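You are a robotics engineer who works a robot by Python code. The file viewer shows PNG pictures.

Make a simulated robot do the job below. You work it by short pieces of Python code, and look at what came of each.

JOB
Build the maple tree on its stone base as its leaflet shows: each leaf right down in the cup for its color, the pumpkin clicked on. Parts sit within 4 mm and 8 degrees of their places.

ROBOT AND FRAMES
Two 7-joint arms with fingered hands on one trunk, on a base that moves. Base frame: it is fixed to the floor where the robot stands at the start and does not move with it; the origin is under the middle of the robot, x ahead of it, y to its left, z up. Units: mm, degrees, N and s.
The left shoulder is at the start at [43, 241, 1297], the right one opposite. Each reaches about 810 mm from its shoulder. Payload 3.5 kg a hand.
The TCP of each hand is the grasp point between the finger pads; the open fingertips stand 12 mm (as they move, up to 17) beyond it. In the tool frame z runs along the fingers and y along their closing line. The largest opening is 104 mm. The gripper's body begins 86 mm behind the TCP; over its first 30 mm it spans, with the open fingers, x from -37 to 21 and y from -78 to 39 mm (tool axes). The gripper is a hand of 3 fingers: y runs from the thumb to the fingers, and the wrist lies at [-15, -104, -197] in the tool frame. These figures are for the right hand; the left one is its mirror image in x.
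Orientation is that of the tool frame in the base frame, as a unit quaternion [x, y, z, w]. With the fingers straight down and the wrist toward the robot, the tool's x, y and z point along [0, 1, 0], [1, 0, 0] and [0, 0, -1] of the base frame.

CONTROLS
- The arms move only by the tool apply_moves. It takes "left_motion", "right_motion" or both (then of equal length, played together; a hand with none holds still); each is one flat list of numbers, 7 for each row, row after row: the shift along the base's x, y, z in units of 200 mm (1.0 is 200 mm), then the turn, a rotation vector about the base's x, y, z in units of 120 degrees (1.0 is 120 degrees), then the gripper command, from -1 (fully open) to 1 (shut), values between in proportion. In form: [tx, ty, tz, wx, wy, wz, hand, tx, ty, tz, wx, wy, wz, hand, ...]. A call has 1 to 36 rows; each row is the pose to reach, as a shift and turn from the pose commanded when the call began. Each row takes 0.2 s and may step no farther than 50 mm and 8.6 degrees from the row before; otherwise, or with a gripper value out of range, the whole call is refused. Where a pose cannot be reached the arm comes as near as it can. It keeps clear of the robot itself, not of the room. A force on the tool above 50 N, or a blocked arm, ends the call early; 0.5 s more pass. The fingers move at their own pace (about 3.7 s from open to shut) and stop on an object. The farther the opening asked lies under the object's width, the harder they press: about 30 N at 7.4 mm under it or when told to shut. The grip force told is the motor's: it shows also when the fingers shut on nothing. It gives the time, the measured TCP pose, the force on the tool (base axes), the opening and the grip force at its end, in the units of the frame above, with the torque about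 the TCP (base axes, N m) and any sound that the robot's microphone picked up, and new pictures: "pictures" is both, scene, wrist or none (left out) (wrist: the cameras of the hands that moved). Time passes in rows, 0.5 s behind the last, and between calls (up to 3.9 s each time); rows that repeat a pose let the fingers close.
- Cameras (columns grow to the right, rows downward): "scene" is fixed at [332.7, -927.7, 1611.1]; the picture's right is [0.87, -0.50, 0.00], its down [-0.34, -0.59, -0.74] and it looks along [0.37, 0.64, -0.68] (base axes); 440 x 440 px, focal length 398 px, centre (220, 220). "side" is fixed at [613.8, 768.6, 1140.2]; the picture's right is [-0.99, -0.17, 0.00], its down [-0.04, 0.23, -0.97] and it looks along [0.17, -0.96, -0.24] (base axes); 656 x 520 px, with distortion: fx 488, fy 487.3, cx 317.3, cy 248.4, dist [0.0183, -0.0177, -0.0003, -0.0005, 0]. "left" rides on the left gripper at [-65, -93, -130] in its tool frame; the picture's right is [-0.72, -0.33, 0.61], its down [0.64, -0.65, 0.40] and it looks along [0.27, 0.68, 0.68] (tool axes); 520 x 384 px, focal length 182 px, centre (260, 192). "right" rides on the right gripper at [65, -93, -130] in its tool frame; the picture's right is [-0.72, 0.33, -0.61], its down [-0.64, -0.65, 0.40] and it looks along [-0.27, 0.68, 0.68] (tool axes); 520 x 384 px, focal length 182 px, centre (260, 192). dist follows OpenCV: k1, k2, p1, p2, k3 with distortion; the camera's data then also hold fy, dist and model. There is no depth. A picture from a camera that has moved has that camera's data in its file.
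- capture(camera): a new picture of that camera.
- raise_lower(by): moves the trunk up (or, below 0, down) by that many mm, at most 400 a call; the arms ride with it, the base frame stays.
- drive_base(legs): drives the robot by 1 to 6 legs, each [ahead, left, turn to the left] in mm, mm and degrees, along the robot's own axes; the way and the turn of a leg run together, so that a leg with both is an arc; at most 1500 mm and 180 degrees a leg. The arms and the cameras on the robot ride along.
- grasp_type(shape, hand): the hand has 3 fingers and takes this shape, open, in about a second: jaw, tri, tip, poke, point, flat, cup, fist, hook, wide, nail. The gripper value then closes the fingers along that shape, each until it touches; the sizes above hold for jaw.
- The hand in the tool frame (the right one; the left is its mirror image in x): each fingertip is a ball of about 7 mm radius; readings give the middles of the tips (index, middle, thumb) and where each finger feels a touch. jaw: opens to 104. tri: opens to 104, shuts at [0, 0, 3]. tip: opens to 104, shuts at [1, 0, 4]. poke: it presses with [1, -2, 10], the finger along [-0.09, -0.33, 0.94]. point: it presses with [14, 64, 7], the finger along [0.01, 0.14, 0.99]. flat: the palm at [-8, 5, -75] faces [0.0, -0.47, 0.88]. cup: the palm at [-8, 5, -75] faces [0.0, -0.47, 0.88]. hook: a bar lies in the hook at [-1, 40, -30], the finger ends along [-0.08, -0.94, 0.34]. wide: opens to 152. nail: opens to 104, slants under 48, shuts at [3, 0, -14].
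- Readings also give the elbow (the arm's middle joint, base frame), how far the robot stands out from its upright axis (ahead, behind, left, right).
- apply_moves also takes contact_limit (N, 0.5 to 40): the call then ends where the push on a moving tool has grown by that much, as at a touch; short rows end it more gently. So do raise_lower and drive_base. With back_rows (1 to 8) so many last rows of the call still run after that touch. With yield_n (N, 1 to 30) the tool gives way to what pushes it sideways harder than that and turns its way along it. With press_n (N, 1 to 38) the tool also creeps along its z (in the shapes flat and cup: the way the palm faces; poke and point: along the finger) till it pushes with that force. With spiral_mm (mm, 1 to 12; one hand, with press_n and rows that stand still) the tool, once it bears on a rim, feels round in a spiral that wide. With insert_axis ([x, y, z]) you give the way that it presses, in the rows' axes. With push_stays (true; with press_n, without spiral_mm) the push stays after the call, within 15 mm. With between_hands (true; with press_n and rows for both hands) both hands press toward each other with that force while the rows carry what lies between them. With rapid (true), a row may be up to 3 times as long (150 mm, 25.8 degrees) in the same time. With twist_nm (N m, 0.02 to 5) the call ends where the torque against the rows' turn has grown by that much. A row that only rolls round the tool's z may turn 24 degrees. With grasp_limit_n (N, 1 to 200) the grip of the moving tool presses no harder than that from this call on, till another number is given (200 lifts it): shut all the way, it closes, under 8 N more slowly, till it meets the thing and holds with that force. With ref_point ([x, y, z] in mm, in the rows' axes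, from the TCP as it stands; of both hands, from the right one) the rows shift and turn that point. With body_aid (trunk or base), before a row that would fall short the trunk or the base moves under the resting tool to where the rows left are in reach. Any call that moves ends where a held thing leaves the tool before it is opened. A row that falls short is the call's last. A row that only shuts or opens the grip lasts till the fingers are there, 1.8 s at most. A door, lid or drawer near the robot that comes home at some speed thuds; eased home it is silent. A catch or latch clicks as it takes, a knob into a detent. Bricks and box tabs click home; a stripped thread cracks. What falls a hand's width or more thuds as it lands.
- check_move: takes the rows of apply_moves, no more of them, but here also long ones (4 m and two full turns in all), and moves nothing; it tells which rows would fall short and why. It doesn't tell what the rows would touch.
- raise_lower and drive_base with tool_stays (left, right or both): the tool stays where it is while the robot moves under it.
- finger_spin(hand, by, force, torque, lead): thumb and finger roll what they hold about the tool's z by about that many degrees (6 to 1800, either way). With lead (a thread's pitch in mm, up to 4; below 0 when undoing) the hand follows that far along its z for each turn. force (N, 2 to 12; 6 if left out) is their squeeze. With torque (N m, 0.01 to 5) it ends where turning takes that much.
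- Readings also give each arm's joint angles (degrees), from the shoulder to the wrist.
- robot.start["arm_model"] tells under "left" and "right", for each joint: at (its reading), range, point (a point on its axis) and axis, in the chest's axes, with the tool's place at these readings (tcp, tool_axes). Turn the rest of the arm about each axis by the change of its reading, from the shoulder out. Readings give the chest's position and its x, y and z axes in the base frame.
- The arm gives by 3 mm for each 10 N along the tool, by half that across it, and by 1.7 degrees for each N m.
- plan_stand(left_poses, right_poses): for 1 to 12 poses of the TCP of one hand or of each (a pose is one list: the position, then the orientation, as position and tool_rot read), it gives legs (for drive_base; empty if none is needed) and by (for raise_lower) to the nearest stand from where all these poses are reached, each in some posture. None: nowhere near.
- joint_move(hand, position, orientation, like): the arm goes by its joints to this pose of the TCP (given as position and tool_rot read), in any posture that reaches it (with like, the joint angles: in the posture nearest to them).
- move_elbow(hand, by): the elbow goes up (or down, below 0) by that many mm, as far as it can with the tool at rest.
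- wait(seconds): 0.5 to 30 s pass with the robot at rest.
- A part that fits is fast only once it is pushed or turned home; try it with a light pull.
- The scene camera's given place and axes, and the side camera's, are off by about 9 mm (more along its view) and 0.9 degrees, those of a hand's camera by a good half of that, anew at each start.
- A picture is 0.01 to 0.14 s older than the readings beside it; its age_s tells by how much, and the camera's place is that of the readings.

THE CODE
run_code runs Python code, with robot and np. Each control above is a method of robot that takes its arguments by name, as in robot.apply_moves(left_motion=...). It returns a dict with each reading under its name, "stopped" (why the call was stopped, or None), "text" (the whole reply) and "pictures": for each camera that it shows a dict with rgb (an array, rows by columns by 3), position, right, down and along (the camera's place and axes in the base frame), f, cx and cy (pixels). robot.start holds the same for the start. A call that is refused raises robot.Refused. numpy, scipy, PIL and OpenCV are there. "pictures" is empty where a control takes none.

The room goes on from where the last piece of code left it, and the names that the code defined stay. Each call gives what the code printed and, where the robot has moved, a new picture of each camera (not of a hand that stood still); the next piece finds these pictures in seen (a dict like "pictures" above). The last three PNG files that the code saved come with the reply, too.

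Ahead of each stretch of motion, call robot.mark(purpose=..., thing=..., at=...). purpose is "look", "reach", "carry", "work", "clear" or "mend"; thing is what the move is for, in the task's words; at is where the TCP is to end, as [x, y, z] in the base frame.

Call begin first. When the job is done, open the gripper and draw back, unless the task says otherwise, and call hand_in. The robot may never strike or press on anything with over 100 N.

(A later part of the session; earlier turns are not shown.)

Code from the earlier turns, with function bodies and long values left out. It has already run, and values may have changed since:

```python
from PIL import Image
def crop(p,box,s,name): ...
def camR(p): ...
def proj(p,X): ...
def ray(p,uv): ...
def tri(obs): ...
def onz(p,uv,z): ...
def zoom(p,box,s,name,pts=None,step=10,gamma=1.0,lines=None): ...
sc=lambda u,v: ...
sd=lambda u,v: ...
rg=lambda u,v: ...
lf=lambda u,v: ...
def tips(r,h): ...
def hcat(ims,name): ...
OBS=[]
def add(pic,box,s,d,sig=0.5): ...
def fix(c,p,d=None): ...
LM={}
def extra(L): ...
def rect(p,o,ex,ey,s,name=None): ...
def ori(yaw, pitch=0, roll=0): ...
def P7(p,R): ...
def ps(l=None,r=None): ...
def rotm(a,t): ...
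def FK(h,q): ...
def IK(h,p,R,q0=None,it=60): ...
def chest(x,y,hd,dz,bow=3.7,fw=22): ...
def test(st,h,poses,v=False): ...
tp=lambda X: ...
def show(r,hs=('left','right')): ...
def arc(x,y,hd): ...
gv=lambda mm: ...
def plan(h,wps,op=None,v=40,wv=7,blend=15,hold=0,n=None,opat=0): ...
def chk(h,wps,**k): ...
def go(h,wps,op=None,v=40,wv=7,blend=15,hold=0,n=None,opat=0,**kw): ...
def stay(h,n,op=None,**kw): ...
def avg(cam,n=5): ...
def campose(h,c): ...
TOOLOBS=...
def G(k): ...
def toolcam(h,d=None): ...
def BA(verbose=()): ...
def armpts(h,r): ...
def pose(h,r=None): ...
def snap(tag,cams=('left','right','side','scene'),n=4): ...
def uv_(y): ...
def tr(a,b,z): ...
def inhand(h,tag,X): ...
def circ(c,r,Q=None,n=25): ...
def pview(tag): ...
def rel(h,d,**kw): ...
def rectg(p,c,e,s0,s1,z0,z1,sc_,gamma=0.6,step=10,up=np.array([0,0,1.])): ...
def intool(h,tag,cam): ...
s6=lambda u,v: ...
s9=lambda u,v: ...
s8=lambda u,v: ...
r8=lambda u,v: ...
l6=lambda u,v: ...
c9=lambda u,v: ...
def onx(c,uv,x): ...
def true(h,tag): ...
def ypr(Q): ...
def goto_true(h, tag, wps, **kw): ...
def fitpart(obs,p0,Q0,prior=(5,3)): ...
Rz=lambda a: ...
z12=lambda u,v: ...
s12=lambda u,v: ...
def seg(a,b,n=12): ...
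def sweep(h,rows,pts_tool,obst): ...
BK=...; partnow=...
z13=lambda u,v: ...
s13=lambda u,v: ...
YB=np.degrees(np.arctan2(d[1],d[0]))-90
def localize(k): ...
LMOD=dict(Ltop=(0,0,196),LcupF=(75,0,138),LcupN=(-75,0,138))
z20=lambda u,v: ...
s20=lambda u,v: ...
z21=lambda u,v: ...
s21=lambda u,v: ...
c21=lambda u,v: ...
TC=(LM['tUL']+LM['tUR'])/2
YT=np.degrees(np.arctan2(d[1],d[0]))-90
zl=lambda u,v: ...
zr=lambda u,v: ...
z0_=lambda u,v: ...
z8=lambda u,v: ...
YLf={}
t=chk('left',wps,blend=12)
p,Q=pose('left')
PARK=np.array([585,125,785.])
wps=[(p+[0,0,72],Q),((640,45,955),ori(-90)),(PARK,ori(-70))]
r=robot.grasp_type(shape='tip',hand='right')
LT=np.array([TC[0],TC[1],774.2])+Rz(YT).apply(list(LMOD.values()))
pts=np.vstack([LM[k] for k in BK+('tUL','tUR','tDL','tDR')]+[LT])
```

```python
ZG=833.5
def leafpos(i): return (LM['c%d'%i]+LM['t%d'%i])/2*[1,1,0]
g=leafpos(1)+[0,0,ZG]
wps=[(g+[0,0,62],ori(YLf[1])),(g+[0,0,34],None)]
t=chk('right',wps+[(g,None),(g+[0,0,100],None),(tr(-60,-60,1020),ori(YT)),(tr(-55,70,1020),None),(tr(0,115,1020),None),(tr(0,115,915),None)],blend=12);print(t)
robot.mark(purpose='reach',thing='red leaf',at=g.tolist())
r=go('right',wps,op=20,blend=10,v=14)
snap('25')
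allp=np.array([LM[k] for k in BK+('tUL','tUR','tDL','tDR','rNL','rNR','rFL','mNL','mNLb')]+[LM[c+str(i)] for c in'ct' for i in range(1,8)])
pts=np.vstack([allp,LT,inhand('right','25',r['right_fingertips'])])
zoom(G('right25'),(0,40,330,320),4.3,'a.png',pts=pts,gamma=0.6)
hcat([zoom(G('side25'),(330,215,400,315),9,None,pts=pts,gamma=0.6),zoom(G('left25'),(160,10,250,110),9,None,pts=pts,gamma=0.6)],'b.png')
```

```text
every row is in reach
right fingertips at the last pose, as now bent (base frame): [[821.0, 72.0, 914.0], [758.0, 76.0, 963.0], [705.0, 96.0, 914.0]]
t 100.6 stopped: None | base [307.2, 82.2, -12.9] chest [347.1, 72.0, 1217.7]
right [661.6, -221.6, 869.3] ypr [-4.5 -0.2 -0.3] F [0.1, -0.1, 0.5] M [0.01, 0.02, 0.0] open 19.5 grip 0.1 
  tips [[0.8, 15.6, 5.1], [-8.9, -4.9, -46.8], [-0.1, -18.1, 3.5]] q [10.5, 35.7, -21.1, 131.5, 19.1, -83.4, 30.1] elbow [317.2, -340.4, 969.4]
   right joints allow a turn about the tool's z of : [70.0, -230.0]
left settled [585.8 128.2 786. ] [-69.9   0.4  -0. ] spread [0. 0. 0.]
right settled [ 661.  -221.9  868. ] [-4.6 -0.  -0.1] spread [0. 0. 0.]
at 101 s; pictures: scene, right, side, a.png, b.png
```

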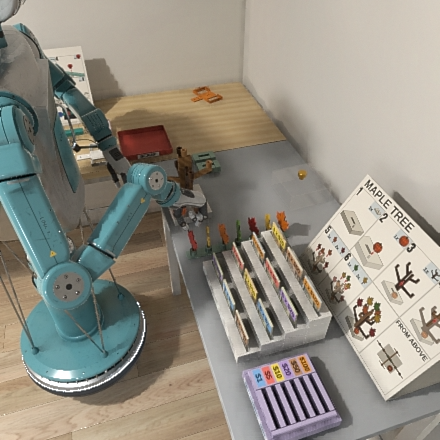

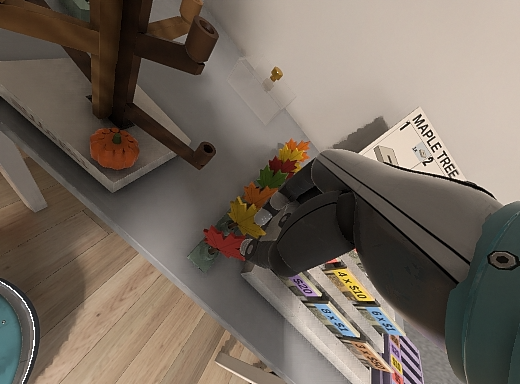

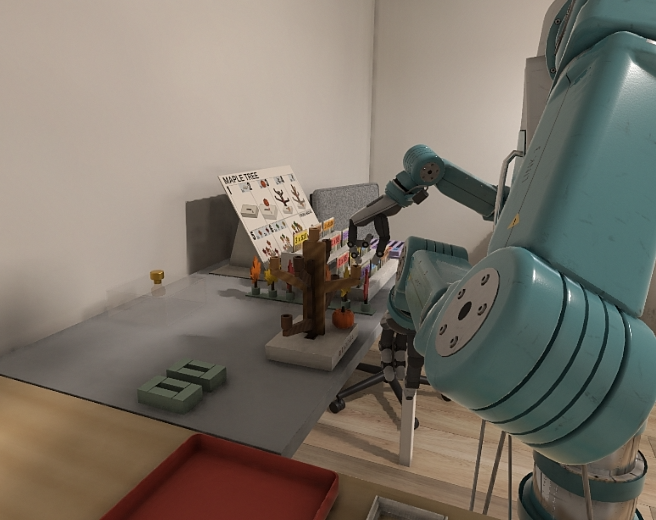

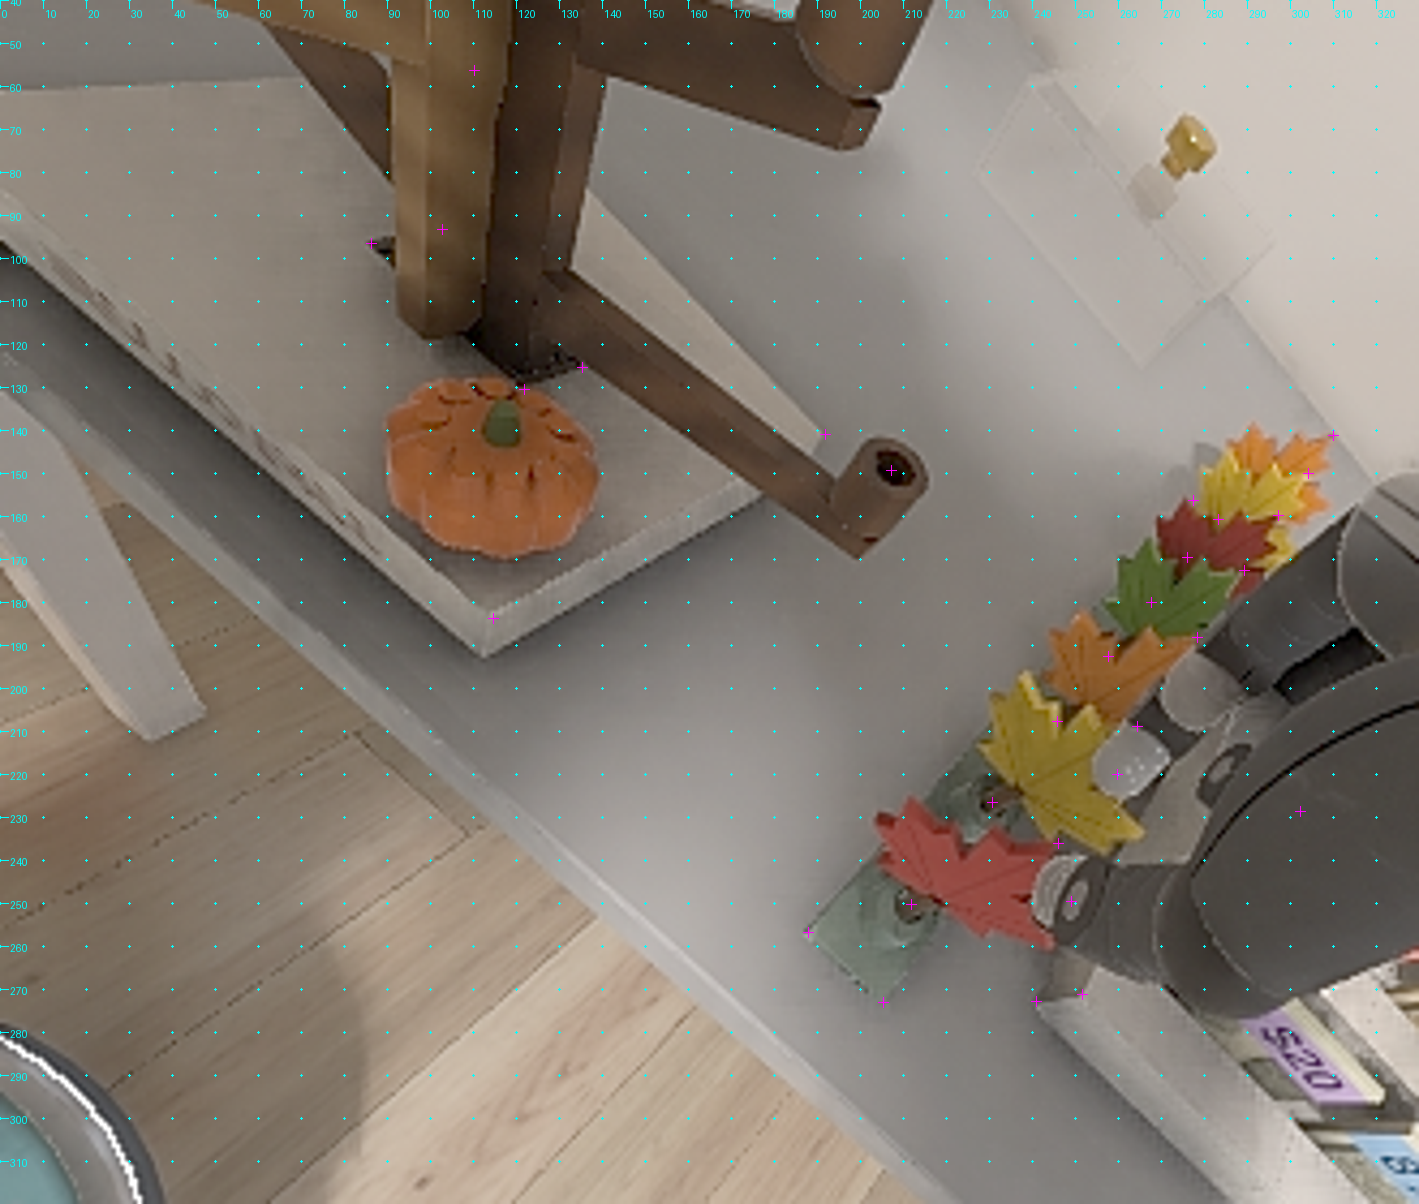

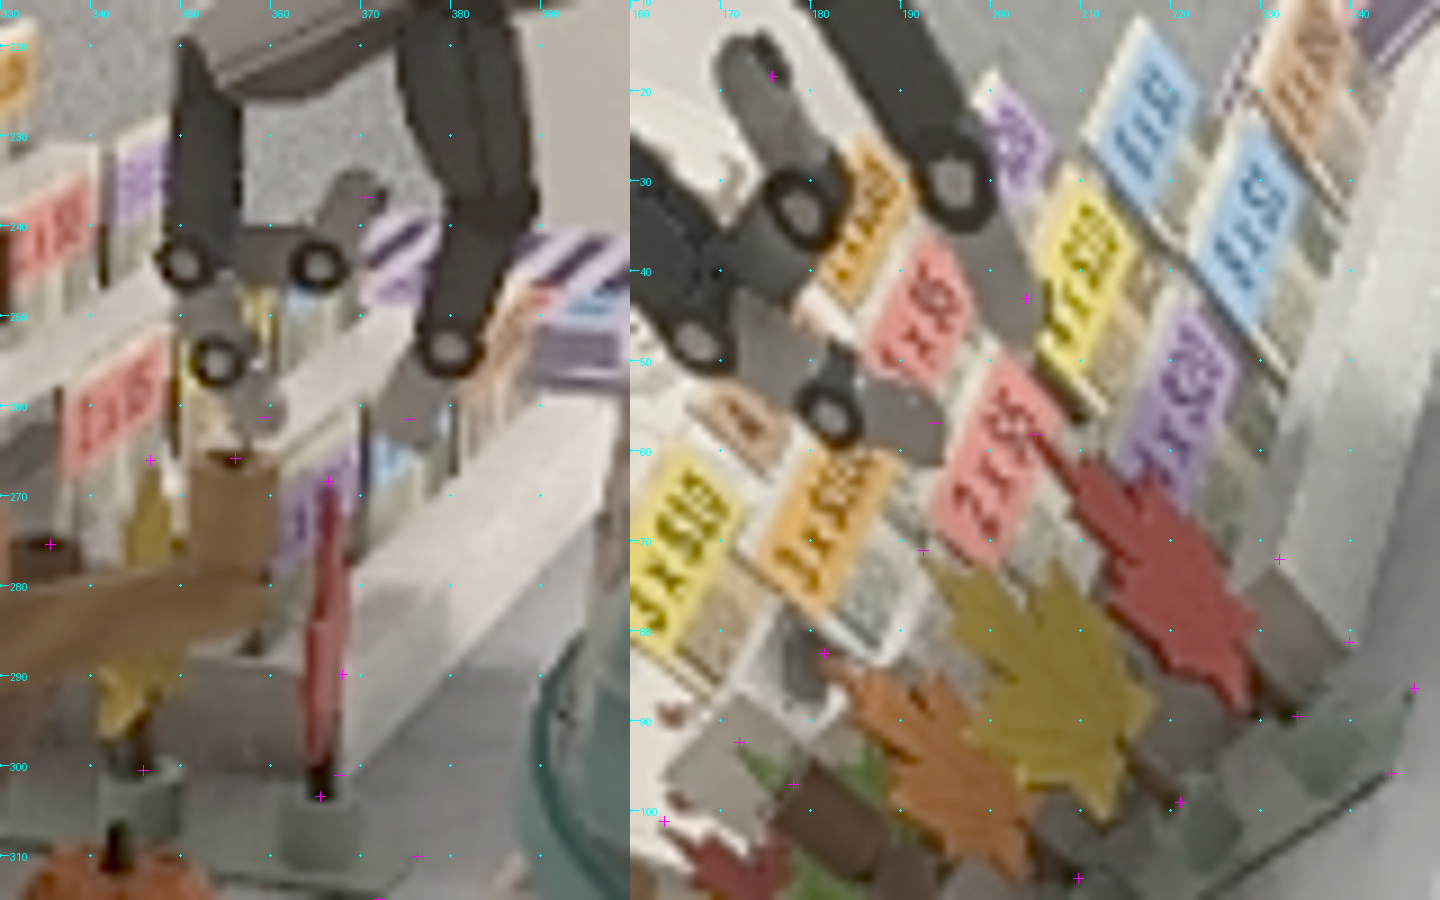

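```python
add('right25',(0,40),4.3,dict(bNR=(490,616),bNRb=(484,656),bFR=(826,434),rNL=(805,933),rNR=(882,1003),c1=(910,904),knob=(1191,143),tDR=(895,467)),0.6)
TOOLOBS.append(('right',np.array([0.8,15.8,4.8]),np.array([1122/4.3,40+769/4.3]),1.3))
def gpos(i,Q): return leafpos(i)+[0,0,ZG]-Q.apply([0.4,-1.2,0])
Qg=ori(YLf[1]);g=gpos(1,Qg)
r=go('right',[(g,Qg)],v=12)
if r['stopped'] is None and 'right_touch' not in r:
    r=stay('right',1,op=0,grasp_limit_n=15)
snap('26')
LEAF=np.array([(0,95.5),(4.5,83),(11.5,85.5),(9,66),(15,74),(20,70),(30,71),(27.5,60),(31,55),(18,43),(19.5,34),(3.3,35),(3.3,0)],float)
LEAF=np.vstack([LEAF,(LEAF*[-1,1])[::-1]]);LEAF=np.stack([0*LEAF[:,0],LEAF[:,0],LEAF[:,1]],1)  # x normal, y width, z up from stem end
ZS=752.7
def fview(tag,pF,QF,extra=None,name='a.png'):
    ims=[];c=pF+QF.apply([0,0,35])
    for cam,hw,s in(('right',42,8),('side',42,8),('left',48,7),('scene',28,12)):
        p=G(cam+tag);uv=proj(p,c);u,v=int(uv[0]),int(uv[1]);b=(u-hw,v-hw,u+hw,v+hw);BOX[cam+tag]=(b,s)
        ims.append(zoom(p,b,s,None,pts=extra,gamma=0.6,lines=[pF+QF.apply(LEAF)]))
    o=Image.new('RGB',(1344,1344))
    for k,im in enumerate(ims): o.paste(im,(672*(k%2),672*(k//2)))
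    o.save(name)
BOX={}
def px(cam,tag,u,v): b,s=BOX[cam+tag];return np.array([b[0]+(u%672)/s,b[1]+(v%672)/s])
fview('26',leafpos(1)+[0,0,ZS],Rz(YLf[1]),allp)
```

```text
t 101.9 stopped: None | base [307.2, 82.2, -12.9] chest [347.1, 72.1, 1217.7]
right [662.4, -221.5, 833.1] ypr [-4.5 -0.3 -0.1] F [0.2, -0.1, -0.2] M [0.02, -0.04, 0.0] open 19.5 grip 0.2 
  tips [[0.8, 15.6, 5.1], [-8.9, -4.9, -46.8], [-0.1, -18.1, 3.5]] q [7.5, 34.8, -22.6, 126.8, 15.7, -76.5, 29.5] elbow [303.7, -333.1, 960.4]
   right joints allow a turn about the tool's z of : [80.0, -230.0]
t 103.6 stopped: None | base [307.2, 82.2, -12.9] chest [347.1, 72.0, 1217.7]
right [662.4, -221.6, 833.1] ypr [-4.5 -0.3 -0.1] F [-1.0, 0.6, 0.1] M [0.0, -0.01, 0.03] open 0.0 grip 15.5 
  tips [[0.8, 4.4, 4.5], [-9.1, -2.9, -54.2], [-0.2, -8.7, 3.6]] q [7.4, 34.8, -22.6, 126.8, 15.7, -76.5, 29.5] elbow [303.7, -333.1, 960.4]
   left_mean force : [-0.15, 0.04, 0.16]
   right_mean force : [0.04, -0.01, 0.05]
   right_touch : [[1.3, 0.4, 3.2], None, [0.3, -3.9, 3.5]]
   right joints allow a turn about the tool's z of : [80.0, -230.0]
left settled [585.8 128.1 786. ] [-69.9   0.4  -0.1] spread [0. 0. 0.]
right settled [ 661.9 -220.4  832.4] [-4.5 -0.1 -0.1] spread [0. 0. 0.]
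at 104 s; pictures: scene, right, side, a.png
```

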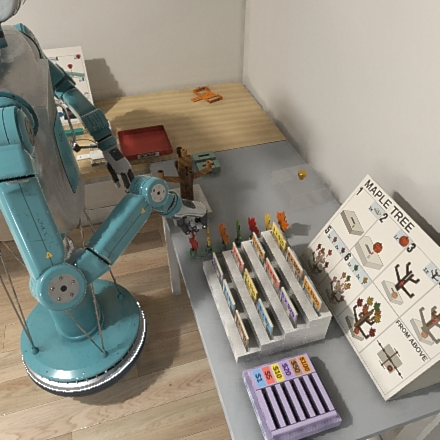

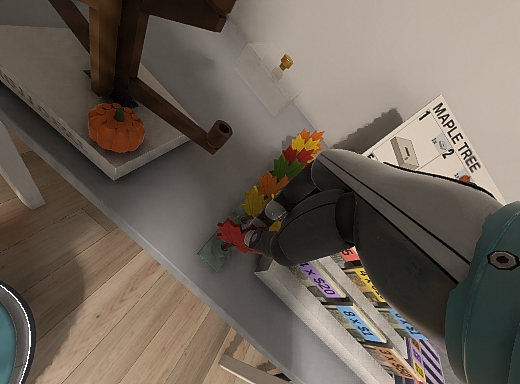

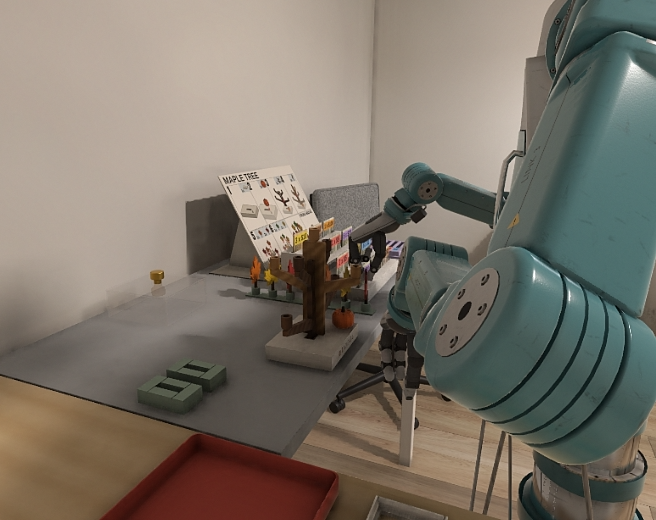

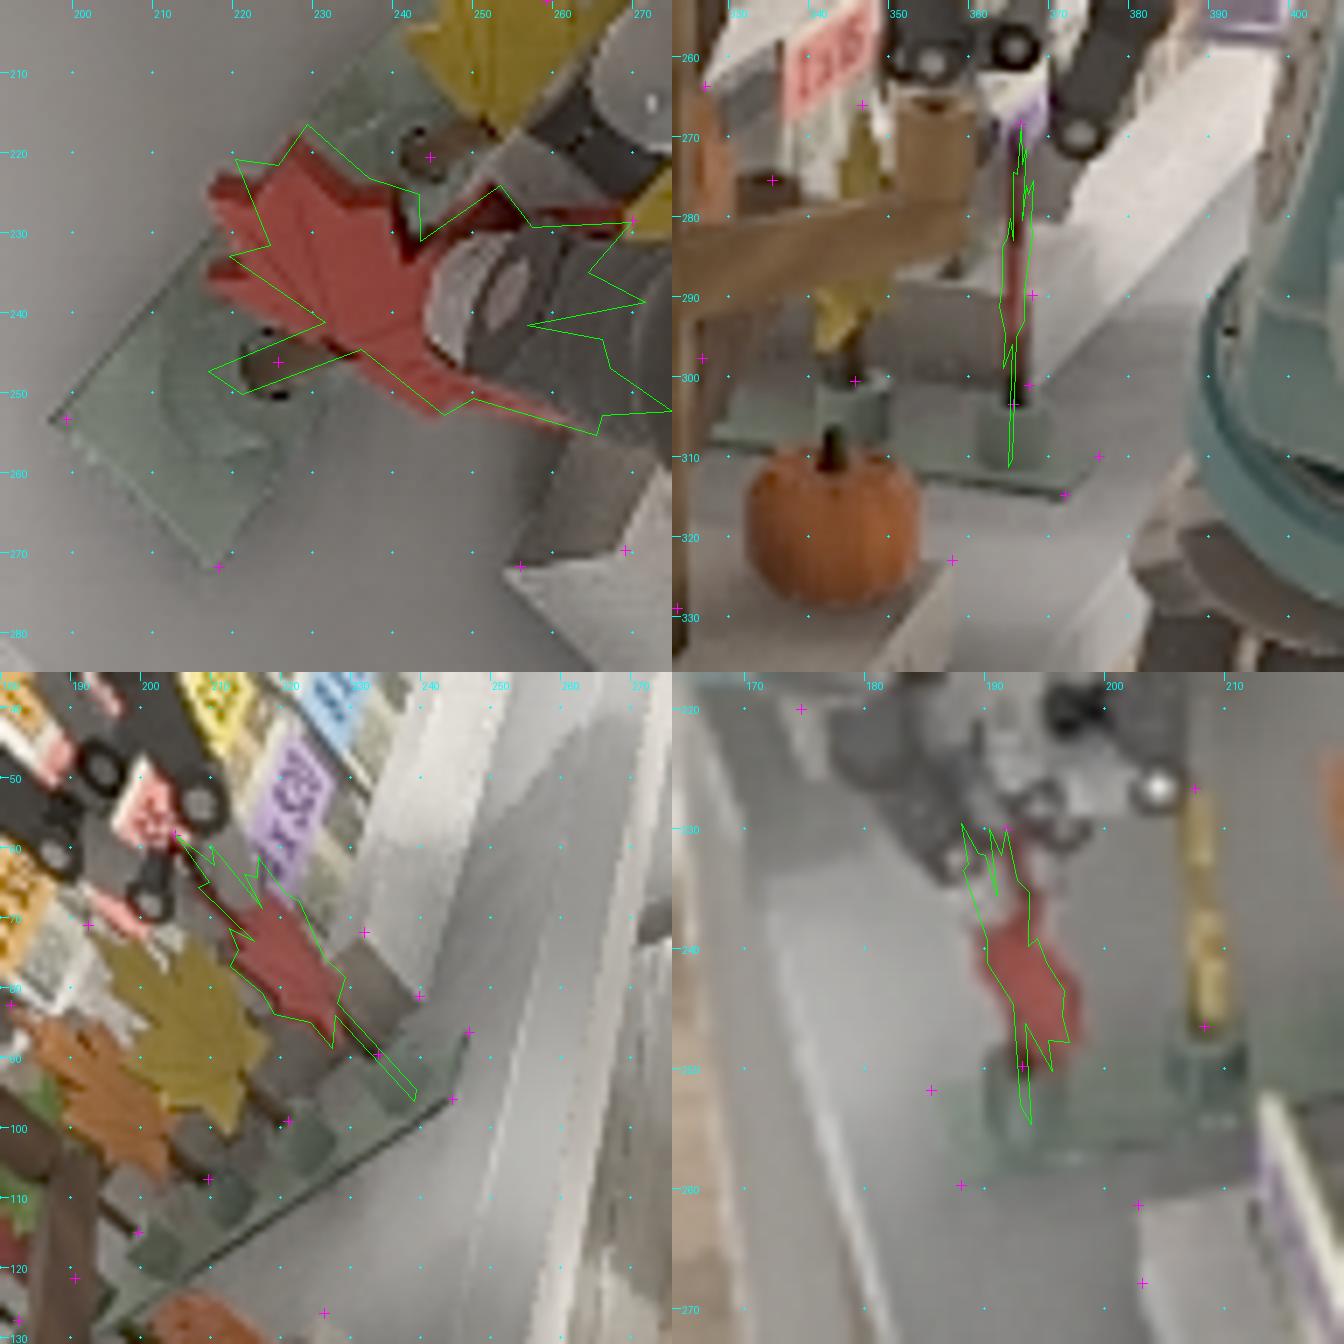

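```python
INF=(np.array([0.3,-1.8,80.]),(ori(0).inv()*Rz(4.0)))
def over(cup,h,inf):
    Qt=Rz(YB)*inf[1].inv();return np.array(cup)+[0,0,h]-Qt.apply(inf[0]),Qt
pt,Qt=over(LM['tDL'],9,INF);print(pt,ypr(Qt))
p,Q=pose('right')
wps=[(p+[0,0,105],Q),(tr(-55,-95,1020),Qt),(tr(-50,70,1022),None),(pt+[0,0,70],None),(pt,None)]
t=chk('right',wps,blend=12,v=34);print(t)
if t.startswith('every'):
    robot.mark(purpose='carry',thing='red leaf',at=(pt-[0,0,26]).tolist())
    r=go('right',[(p+[0,0,26],Q)],v=10)
    if r['stopped'] is None and r.get('right_touch',[None])[0] is not None:
        r=go('right',wps,blend=12,v=34)
    snap('27')
    fview('27',*partnow('right','27',INF),np.vstack([allp,LT]))
```

```text
[766.1  82.7 942.9] [-15.7   0.    0. ]
every row is in reach
right fingertips at the last pose, as now bent (base frame): [[770.0, 82.0, 939.0], [761.0, 74.0, 996.0], [757.0, 85.0, 940.0]]
t 105.0 stopped: None | base [307.2, 82.2, -12.9] chest [347.1, 72.0, 1217.7]
right [661.2, -223.0, 860.4] ypr [-4.5 -0.3 -0.2] F [0.7, 0.3, -0.2] M [0.0, 0.0, 0.03] open 0.0 grip 14.9 
  tips [[0.8, 4.4, 4.5], [-8.9, -2.7, -58.1], [-0.1, -8.1, 2.5]] q [9.6, 35.3, -21.5, 130.4, 17.9, -81.7, 29.8] elbow [314.7, -338.8, 966.7]
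   right_touch : [[0.6, 1.1, 4.0], None, [0.0, -3.8, 3.0]]
   right joints allow a turn about the tool's z of : [70.0, -230.0]
t 109.1 stopped: None | base [307.2, 82.2, -12.9] chest [347.0, 72.1, 1218.0]
right [766.8, 86.0, 939.5] ypr [-15.5   0.5   0.3] F [-0.3, 1.0, 0.8] M [0.04, 0.01, -0.01] open 0.0 grip 15.6 
  tips [[0.9, 5.8, 4.4], [-8.8, -2.3, -57.7], [1.2, -7.9, 3.4]] q [84.4, -5.5, -93.0, 91.7, 41.5, -94.7, 99.2] elbow [607.7, -174.5, 1148.9]
   right_touch : [[1.3, 1.9, 4.1], None, [-0.2, -2.7, 2.5]]
   right joints allow a turn about the tool's z of : [50.0, -150.0]
left settled [585.9 128.3 786. ] [-69.9   0.4  -0. ] spread [0. 0. 0.]
right settled [766.5  86.8 939.4] [-15.5   0.4   0.4] spread [0. 0. 0.]
at 109 s; pictures: scene, right, side, a.png
```

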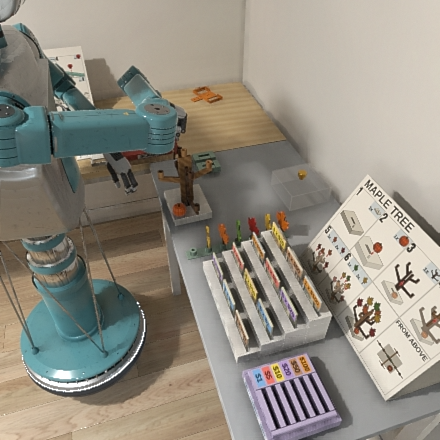

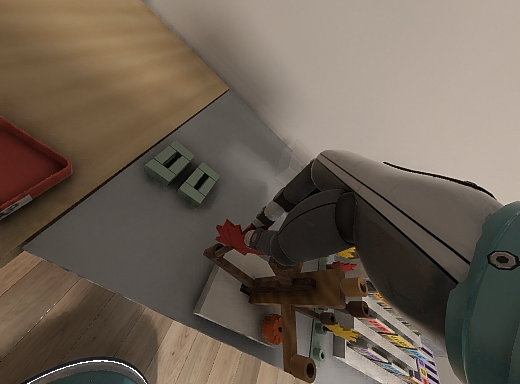

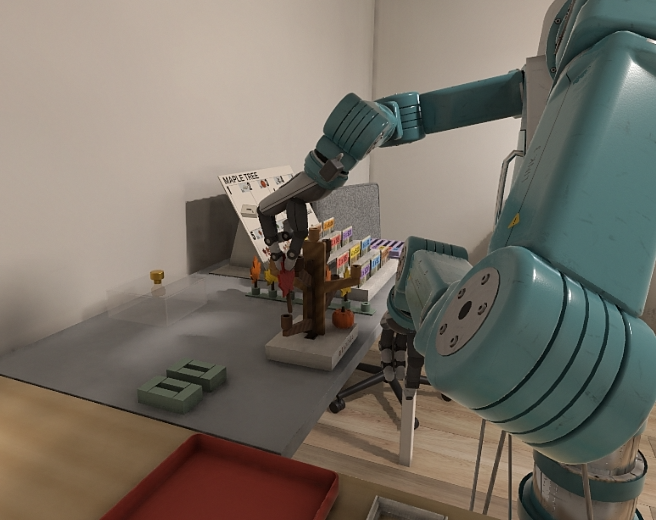

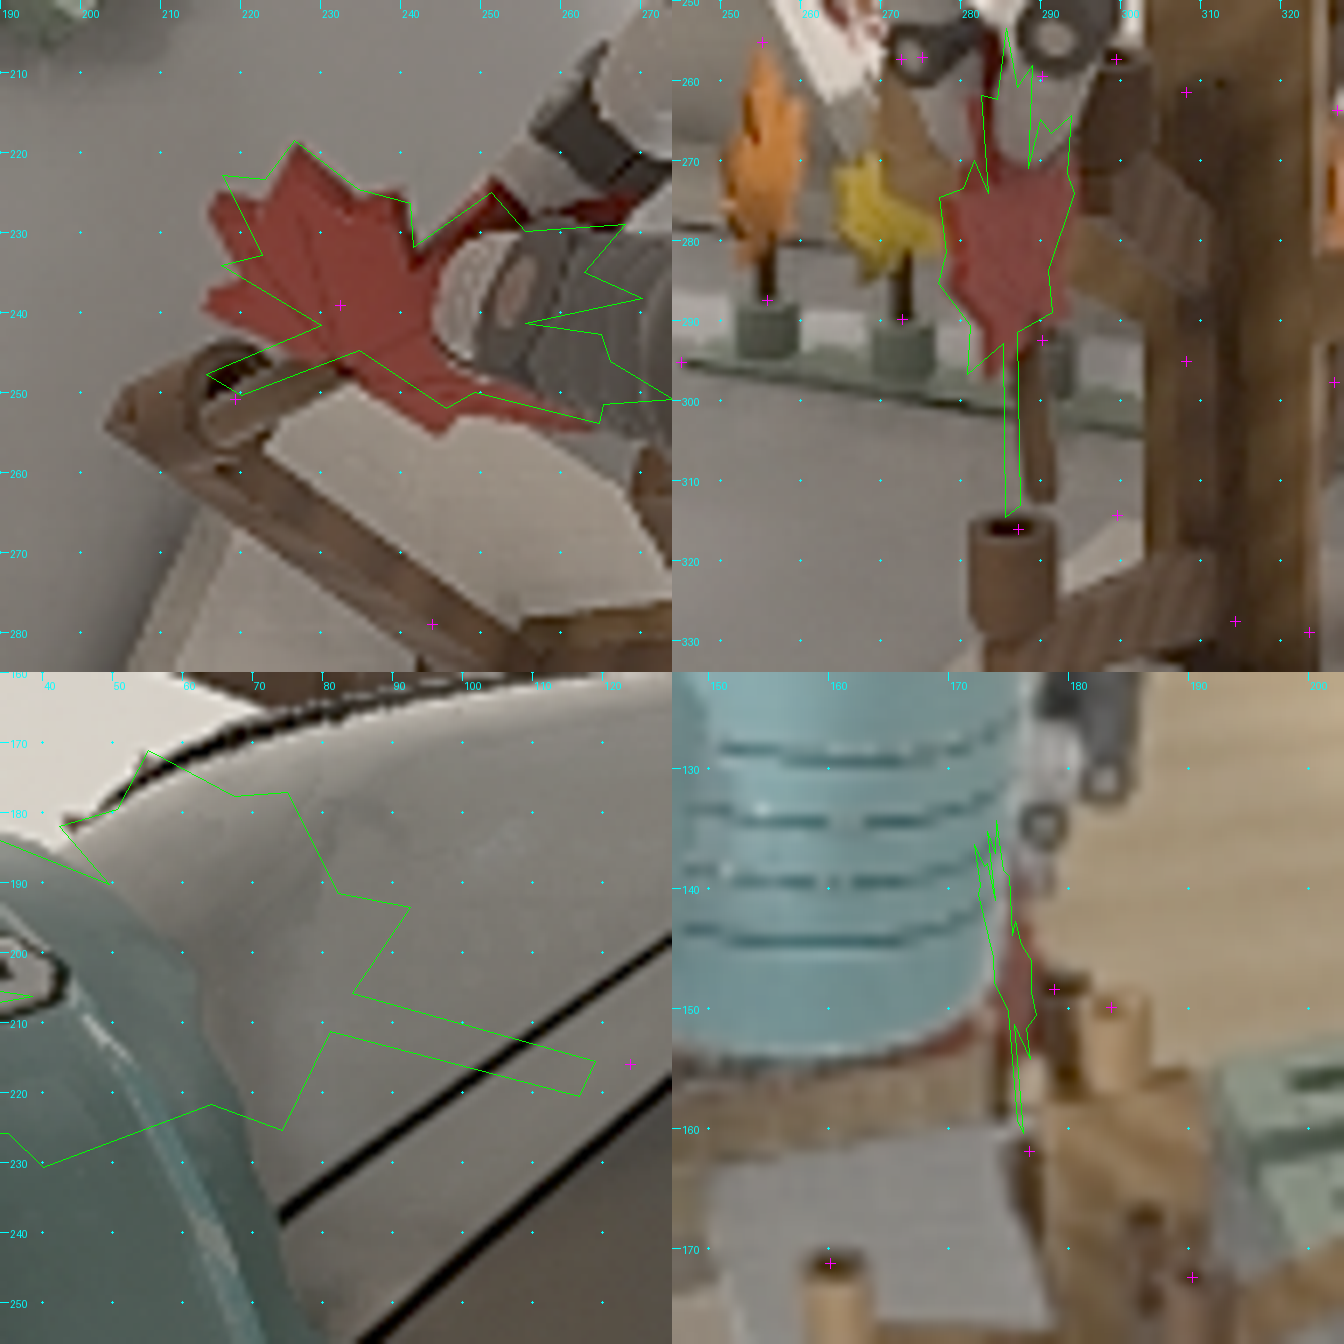

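```python
pts=np.vstack([allp,LT])
zoom(G('right27'),(185,205,385,384),7,'a.png',pts=pts,gamma=0.55)
hcat([zoom(G('right27'),(198,212,258,268),14,None,gamma=0.55,step=5),zoom(G('side27'),(268,248,308,324),13,None,gamma=0.55,step=5)],'b.png')
zoom(G('scene27'),(150,135,220,200),14,'c.png',pts=pts,gamma=0.6,step=5)
```

```text
at 109 s; pictures: a.png, b.png, c.png
```

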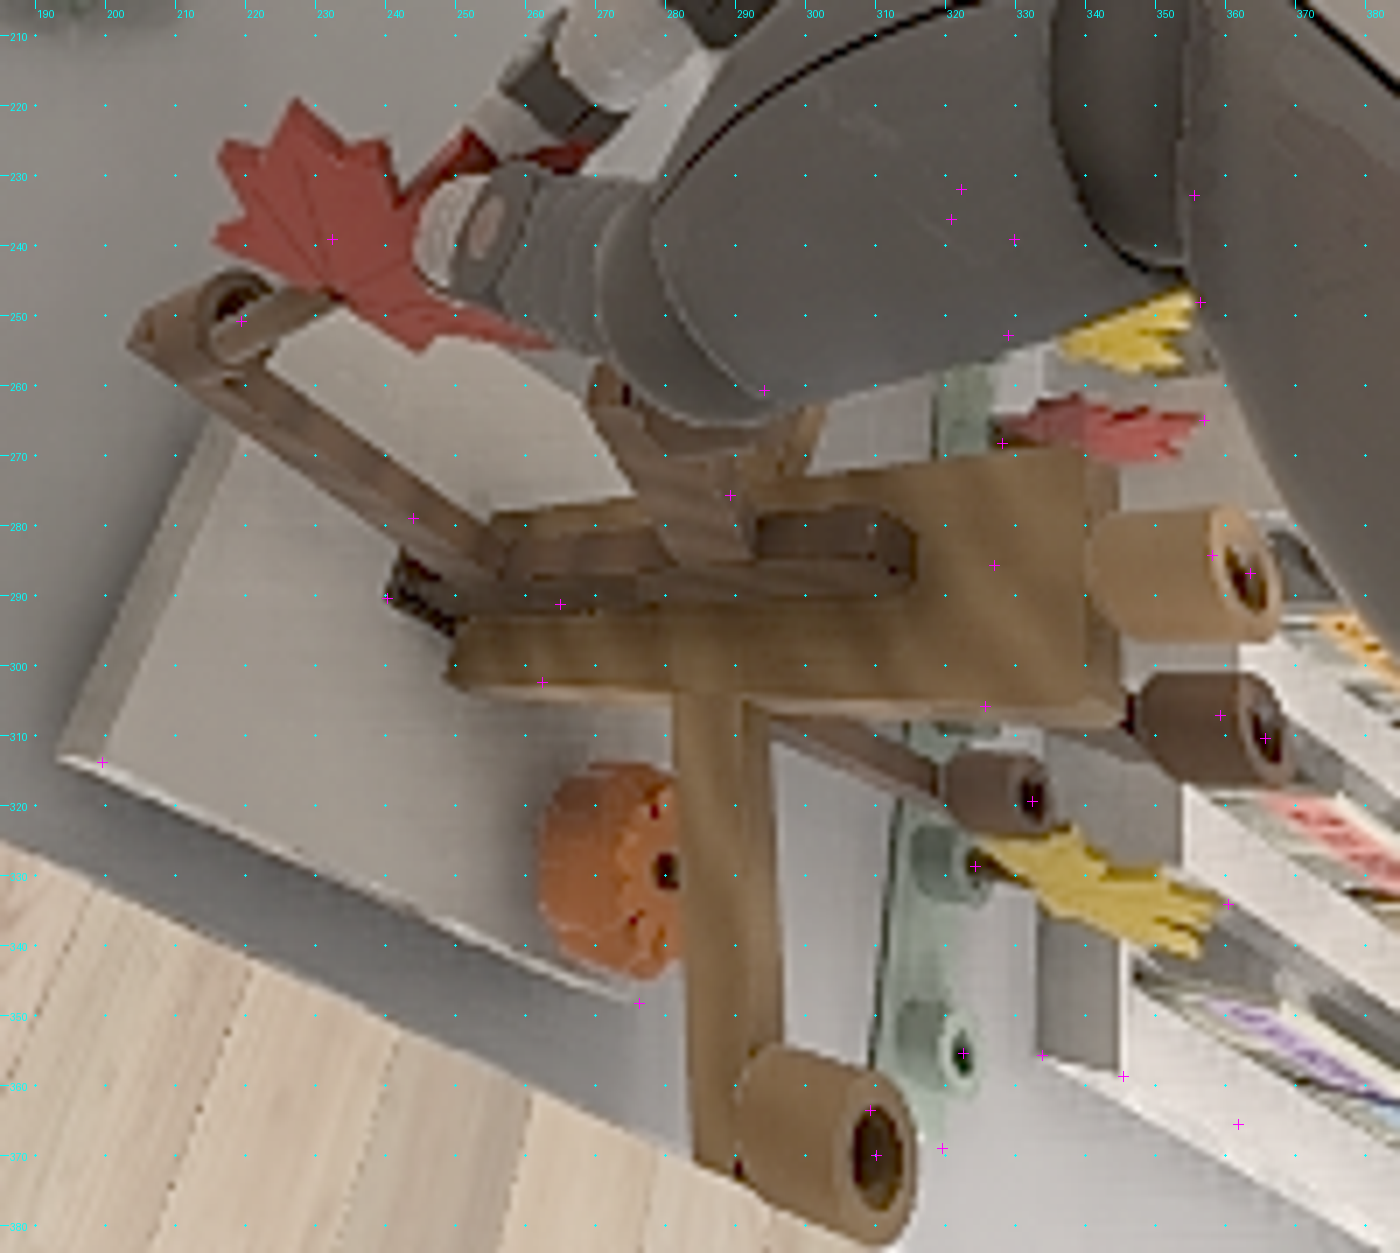

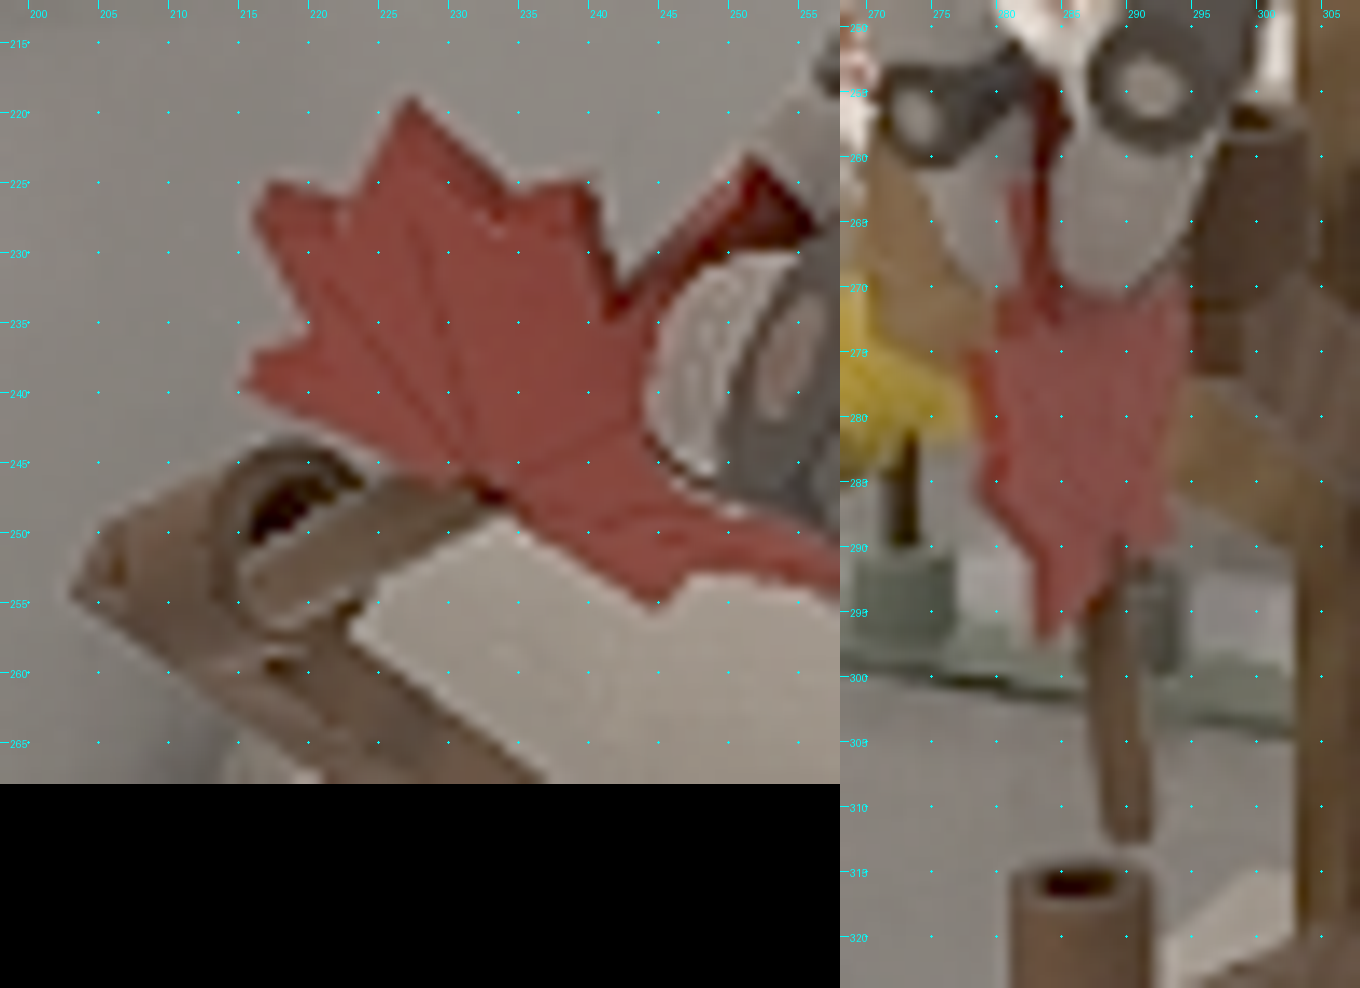

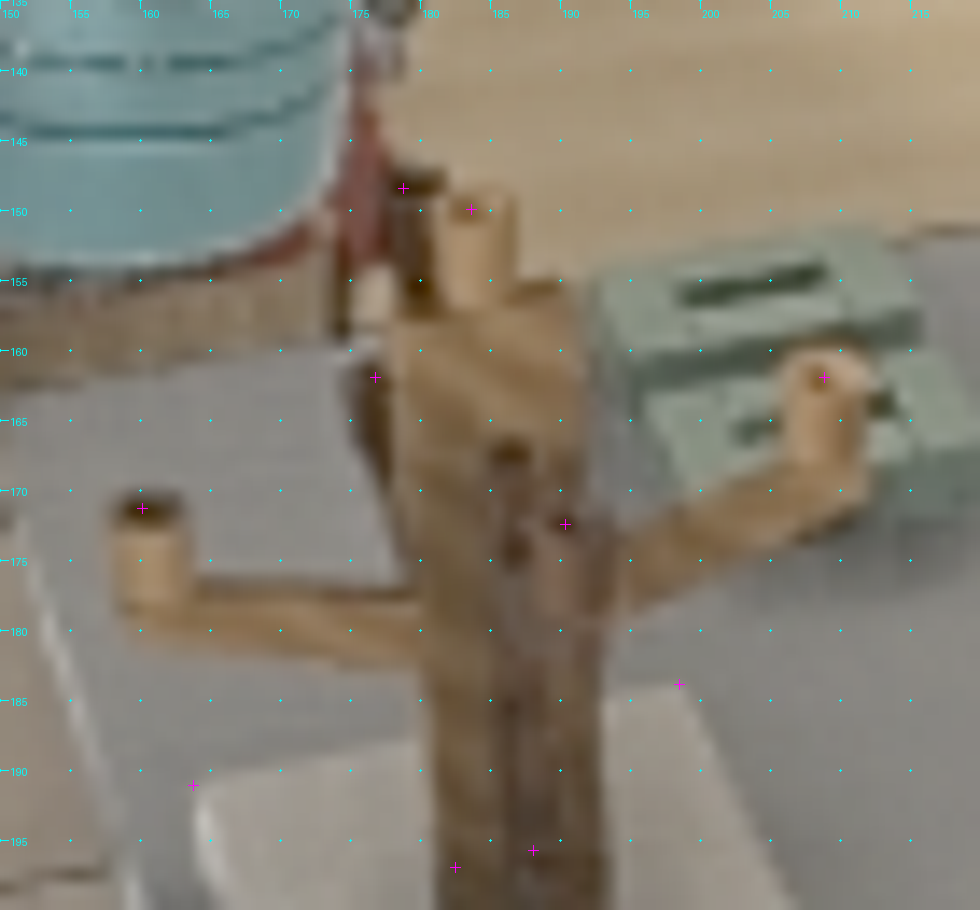

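```python
OBS[:]=[o for o in OBS if not(o[0]=='right25' and o[1]=='tDR')]
add('right25',(0,40),4.3,dict(kDR=(895,467)),0.5)
add('side24',(250,150),6,dict(kDL=(219,996),kUL=(291,642),kUR=(459,541),kDR=(513,754),kN=(637,695),kF=(149,644),kT=(385,470)),0.4)
add('right27',(185,205),7,dict(kT=(1245,573),kUR=(1267,731),kDR=(1032,798),kN=(877,1156),bNL=(99,762),bNLb=(55,761),c1=(962,1054),mNL=(1119,1072)),0.5)
add('right27',(198,212),14,dict(kDL=(292,528)),0.6)
add('scene27',(150,135),14,dict(kN=(146,509),kF=(823,376),kT=(469,207),kUR=(571,522)),0.5)
add('left24',(60,0),6,dict(kUR=(322,467),kN=(431,566),kDR=(707,584),bNR=(997,761),rNL=(1104,576),rNR=(1119,520),mNLb=(1081,495)),0.7)
add('right24',(0,0),1,dict(),0.5)
KS=['kDL','kDR','kUL','kUR','kN','kF','kT']
for k,v in zip(KS,[LM['tDL'],LM['tDR'],LM['tUL'],LM['tUR'],LT[2],LT[1],LT[0]]): LM[k]=v.copy()
_ex=extra
def extra(L):
    r=_ex(L)
    r+=list((L['kUL']-L['kUR']-(L['kDL']-L['kDR'])*66/115)/0.3)+[(np.linalg.norm(L['kDL']-L['kDR'])-230)/0.3,(np.linalg.norm(L['kN']-L['kF'])-150)/0.3]
    return r
BA(KS)
zr=lambda u,v:np.array([198+u/14,212+v/14]);zs=lambda u,v:np.array([268+(u-840)/13,248+v/13])
X,e=tri([(G('right27'),zr(275,590)),(G('side27'),zs(1127,840))]);print('stem end',X,e)
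pF,QF=fitpart([(G('right27'),(0,30,71),zr(410,105),.7),(G('right27'),(0,31,55),zr(258,197),.7),(G('right27'),(0,19.5,34),zr(243,372),.7),(G('right27'),(-2,-19.5,34),zr(657,616),.7),(G('right27'),(0,11.5,85.5),zr(748,168),.7),(G('right27'),(0,0,2),zr(275,590),.4),
 (G('side27'),(0,0,2),zs(1127,840),.3),(G('side27'),(0,0,95.5),zs(1038,62),.7),(G('side27'),(0,19.5,34),zs(1045,648),.5),(G('side27'),(0,30,71),zs(968,345),.5),(G('side27'),(0,-19.5,34),zs(1166,545),.7)],*partnow('right','27',INF),prior=(10,10))
p,Q=true('right','27');INF=(Q.inv().apply(pF-p),Q.inv()*QF);print(INF[0],(ori(0)*INF[1]).as_euler('ZYX',degrees=True))
```

```text
scene [1.82, 7.17, 6.53, -0.15, 0.32, 0.38] [3.17, 3.49, 2.95, 0.16, 0.14, 0.12]
side [5.29, 3.92, -5.07, -0.22, 0.66, -0.18] [1.54, 1.47, 1.2, 0.09, 0.09, 0.07]
left [-1.47, 1.65, 0.05, -0.5, -1.05, -0.36] [0.64, 0.6, 0.73, 0.09, 0.09, 0.08]
right [-0.98, -5.12, 0.24, -0.59, -0.19, -0.05] [0.87, 0.77, 0.87, 0.11, 0.13, 0.1]
  out right8 t1 [1.8 0.1]
  out right8 t5 [1.5 0.4]
kDL [765.7  83.5 853.9] [0.7 0.8 1. ]
kDR [ 718.1 -141.6  853.8] [0.7 0.7 0.9]
kUL [756.3  35.2 936. ] [0.7 1.3 0.9]
kUR [729. -94. 936.] [0.6 1.2 0.8]
kN [667.9 -14.4 912. ] [0.6 1.  0.8]
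kF [815.  -43.7 911.9] [0.6 1.5 1. ]
kT [741.2 -27.9 970.4] [0.7 1.6 0.9]
stem end [758.6  87.3 861.4] [ 0.  -0.3  0.4  0.1]
fit [758.2  87.7 859.2] ypr [-8.31, 6.06, -0.01] sd [0.33, 0.48, 0.4, 0.43, 0.45, 0.94] res [-1.4  0.4  0.6 -0.7  1.6 -0.8  0.5 -0.5  0.5 -0.1 -0.7 -0.5  1.3  0.8  0.8  1.2 -0.4 -1.6  0.5  1.  -0.5 -1.3]
[-1.4 -8.1 80.4] [ 7.2  5.7 -0.4]
at 109 s; pictures: none, as the robot has not moved
```

```python
LEAF[LEAF[:,2]==0,2]=2
def insert(tag,cup,inf,thing,newtag):
    pt,Qt=over(LM[cup],1.5,inf)
    robot.mark(purpose='carry',thing=thing,at=(pt-[0,0,22]).tolist())
    r=goto_true('right',tag,[(pt,Qt)],v=6,wv=3)
    r=rel('right',[0,0,-27],v=3.5,contact_limit=2.5)
    snap(newtag)
    pF,QF=partnow('right',newtag,inf);print('stem end rel cup',pF+QF.apply([0,0,2])-LM[cup])
    fview(newtag,pF,QF,np.array([LM[k] for k in KS+list(BK)]));return r
r=insert('27','kDL',INF,'red leaf','28')
```

```text
t 110.5 stopped: None | base [307.2, 82.2, -12.9] chest [347.2, 71.9, 1217.6]
right [764.4, 83.0, 937.4] ypr [-19.   -5.5   1.2] F [0.4, -0.4, 0.9] M [0.04, -0.02, -0.03] open 0.0 grip 15.5 
  tips [[0.9, 5.8, 4.4], [-8.8, -2.3, -57.7], [1.2, -7.9, 3.4]] q [81.4, -5.8, -93.7, 94.5, 33.2, -99.8, 103.9] elbow [605.9, -173.7, 1135.6]
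   right_touch : [[0.8, 1.1, 4.0], None, [0.4, -3.3, 3.0]]
   right joints allow a turn about the tool's z of : [50.0, -170.0]
t 112.7 stopped: None | base [307.2, 82.2, -12.9] chest [348.2, 71.7, 1218.1]
right [765.7, 83.2, 912.4] ypr [-19.1  -5.6   1.2] F [-0.2, 1.6, 0.5] M [0.01, -0.02, -0.02] open 0.0 grip 14.9 
  tips [[0.9, 5.8, 4.4], [-8.8, -2.3, -57.7], [1.2, -7.9, 3.4]] q [76.3, -5.8, -93.6, 92.5, 27.9, -98.8, 102.2] elbow [597.8, -171.8, 1108.1]
   right_touch : [[1.3, 0.8, 4.1], None, [0.7, -2.3, 2.9]]
   right joints allow a turn about the tool's z of : [50.0, -90.0]
left settled [585.9 128.2 786. ] [-69.9   0.4  -0. ] spread [0. 0. 0.]
right settled [766.4  83.  911.2] [-19.1  -5.6   1.2] spread [0. 0. 0.]
stem end rel cup [  0.6  -0.1 -21.5]
at 113 s; pictures: scene, right, side, a.png
```

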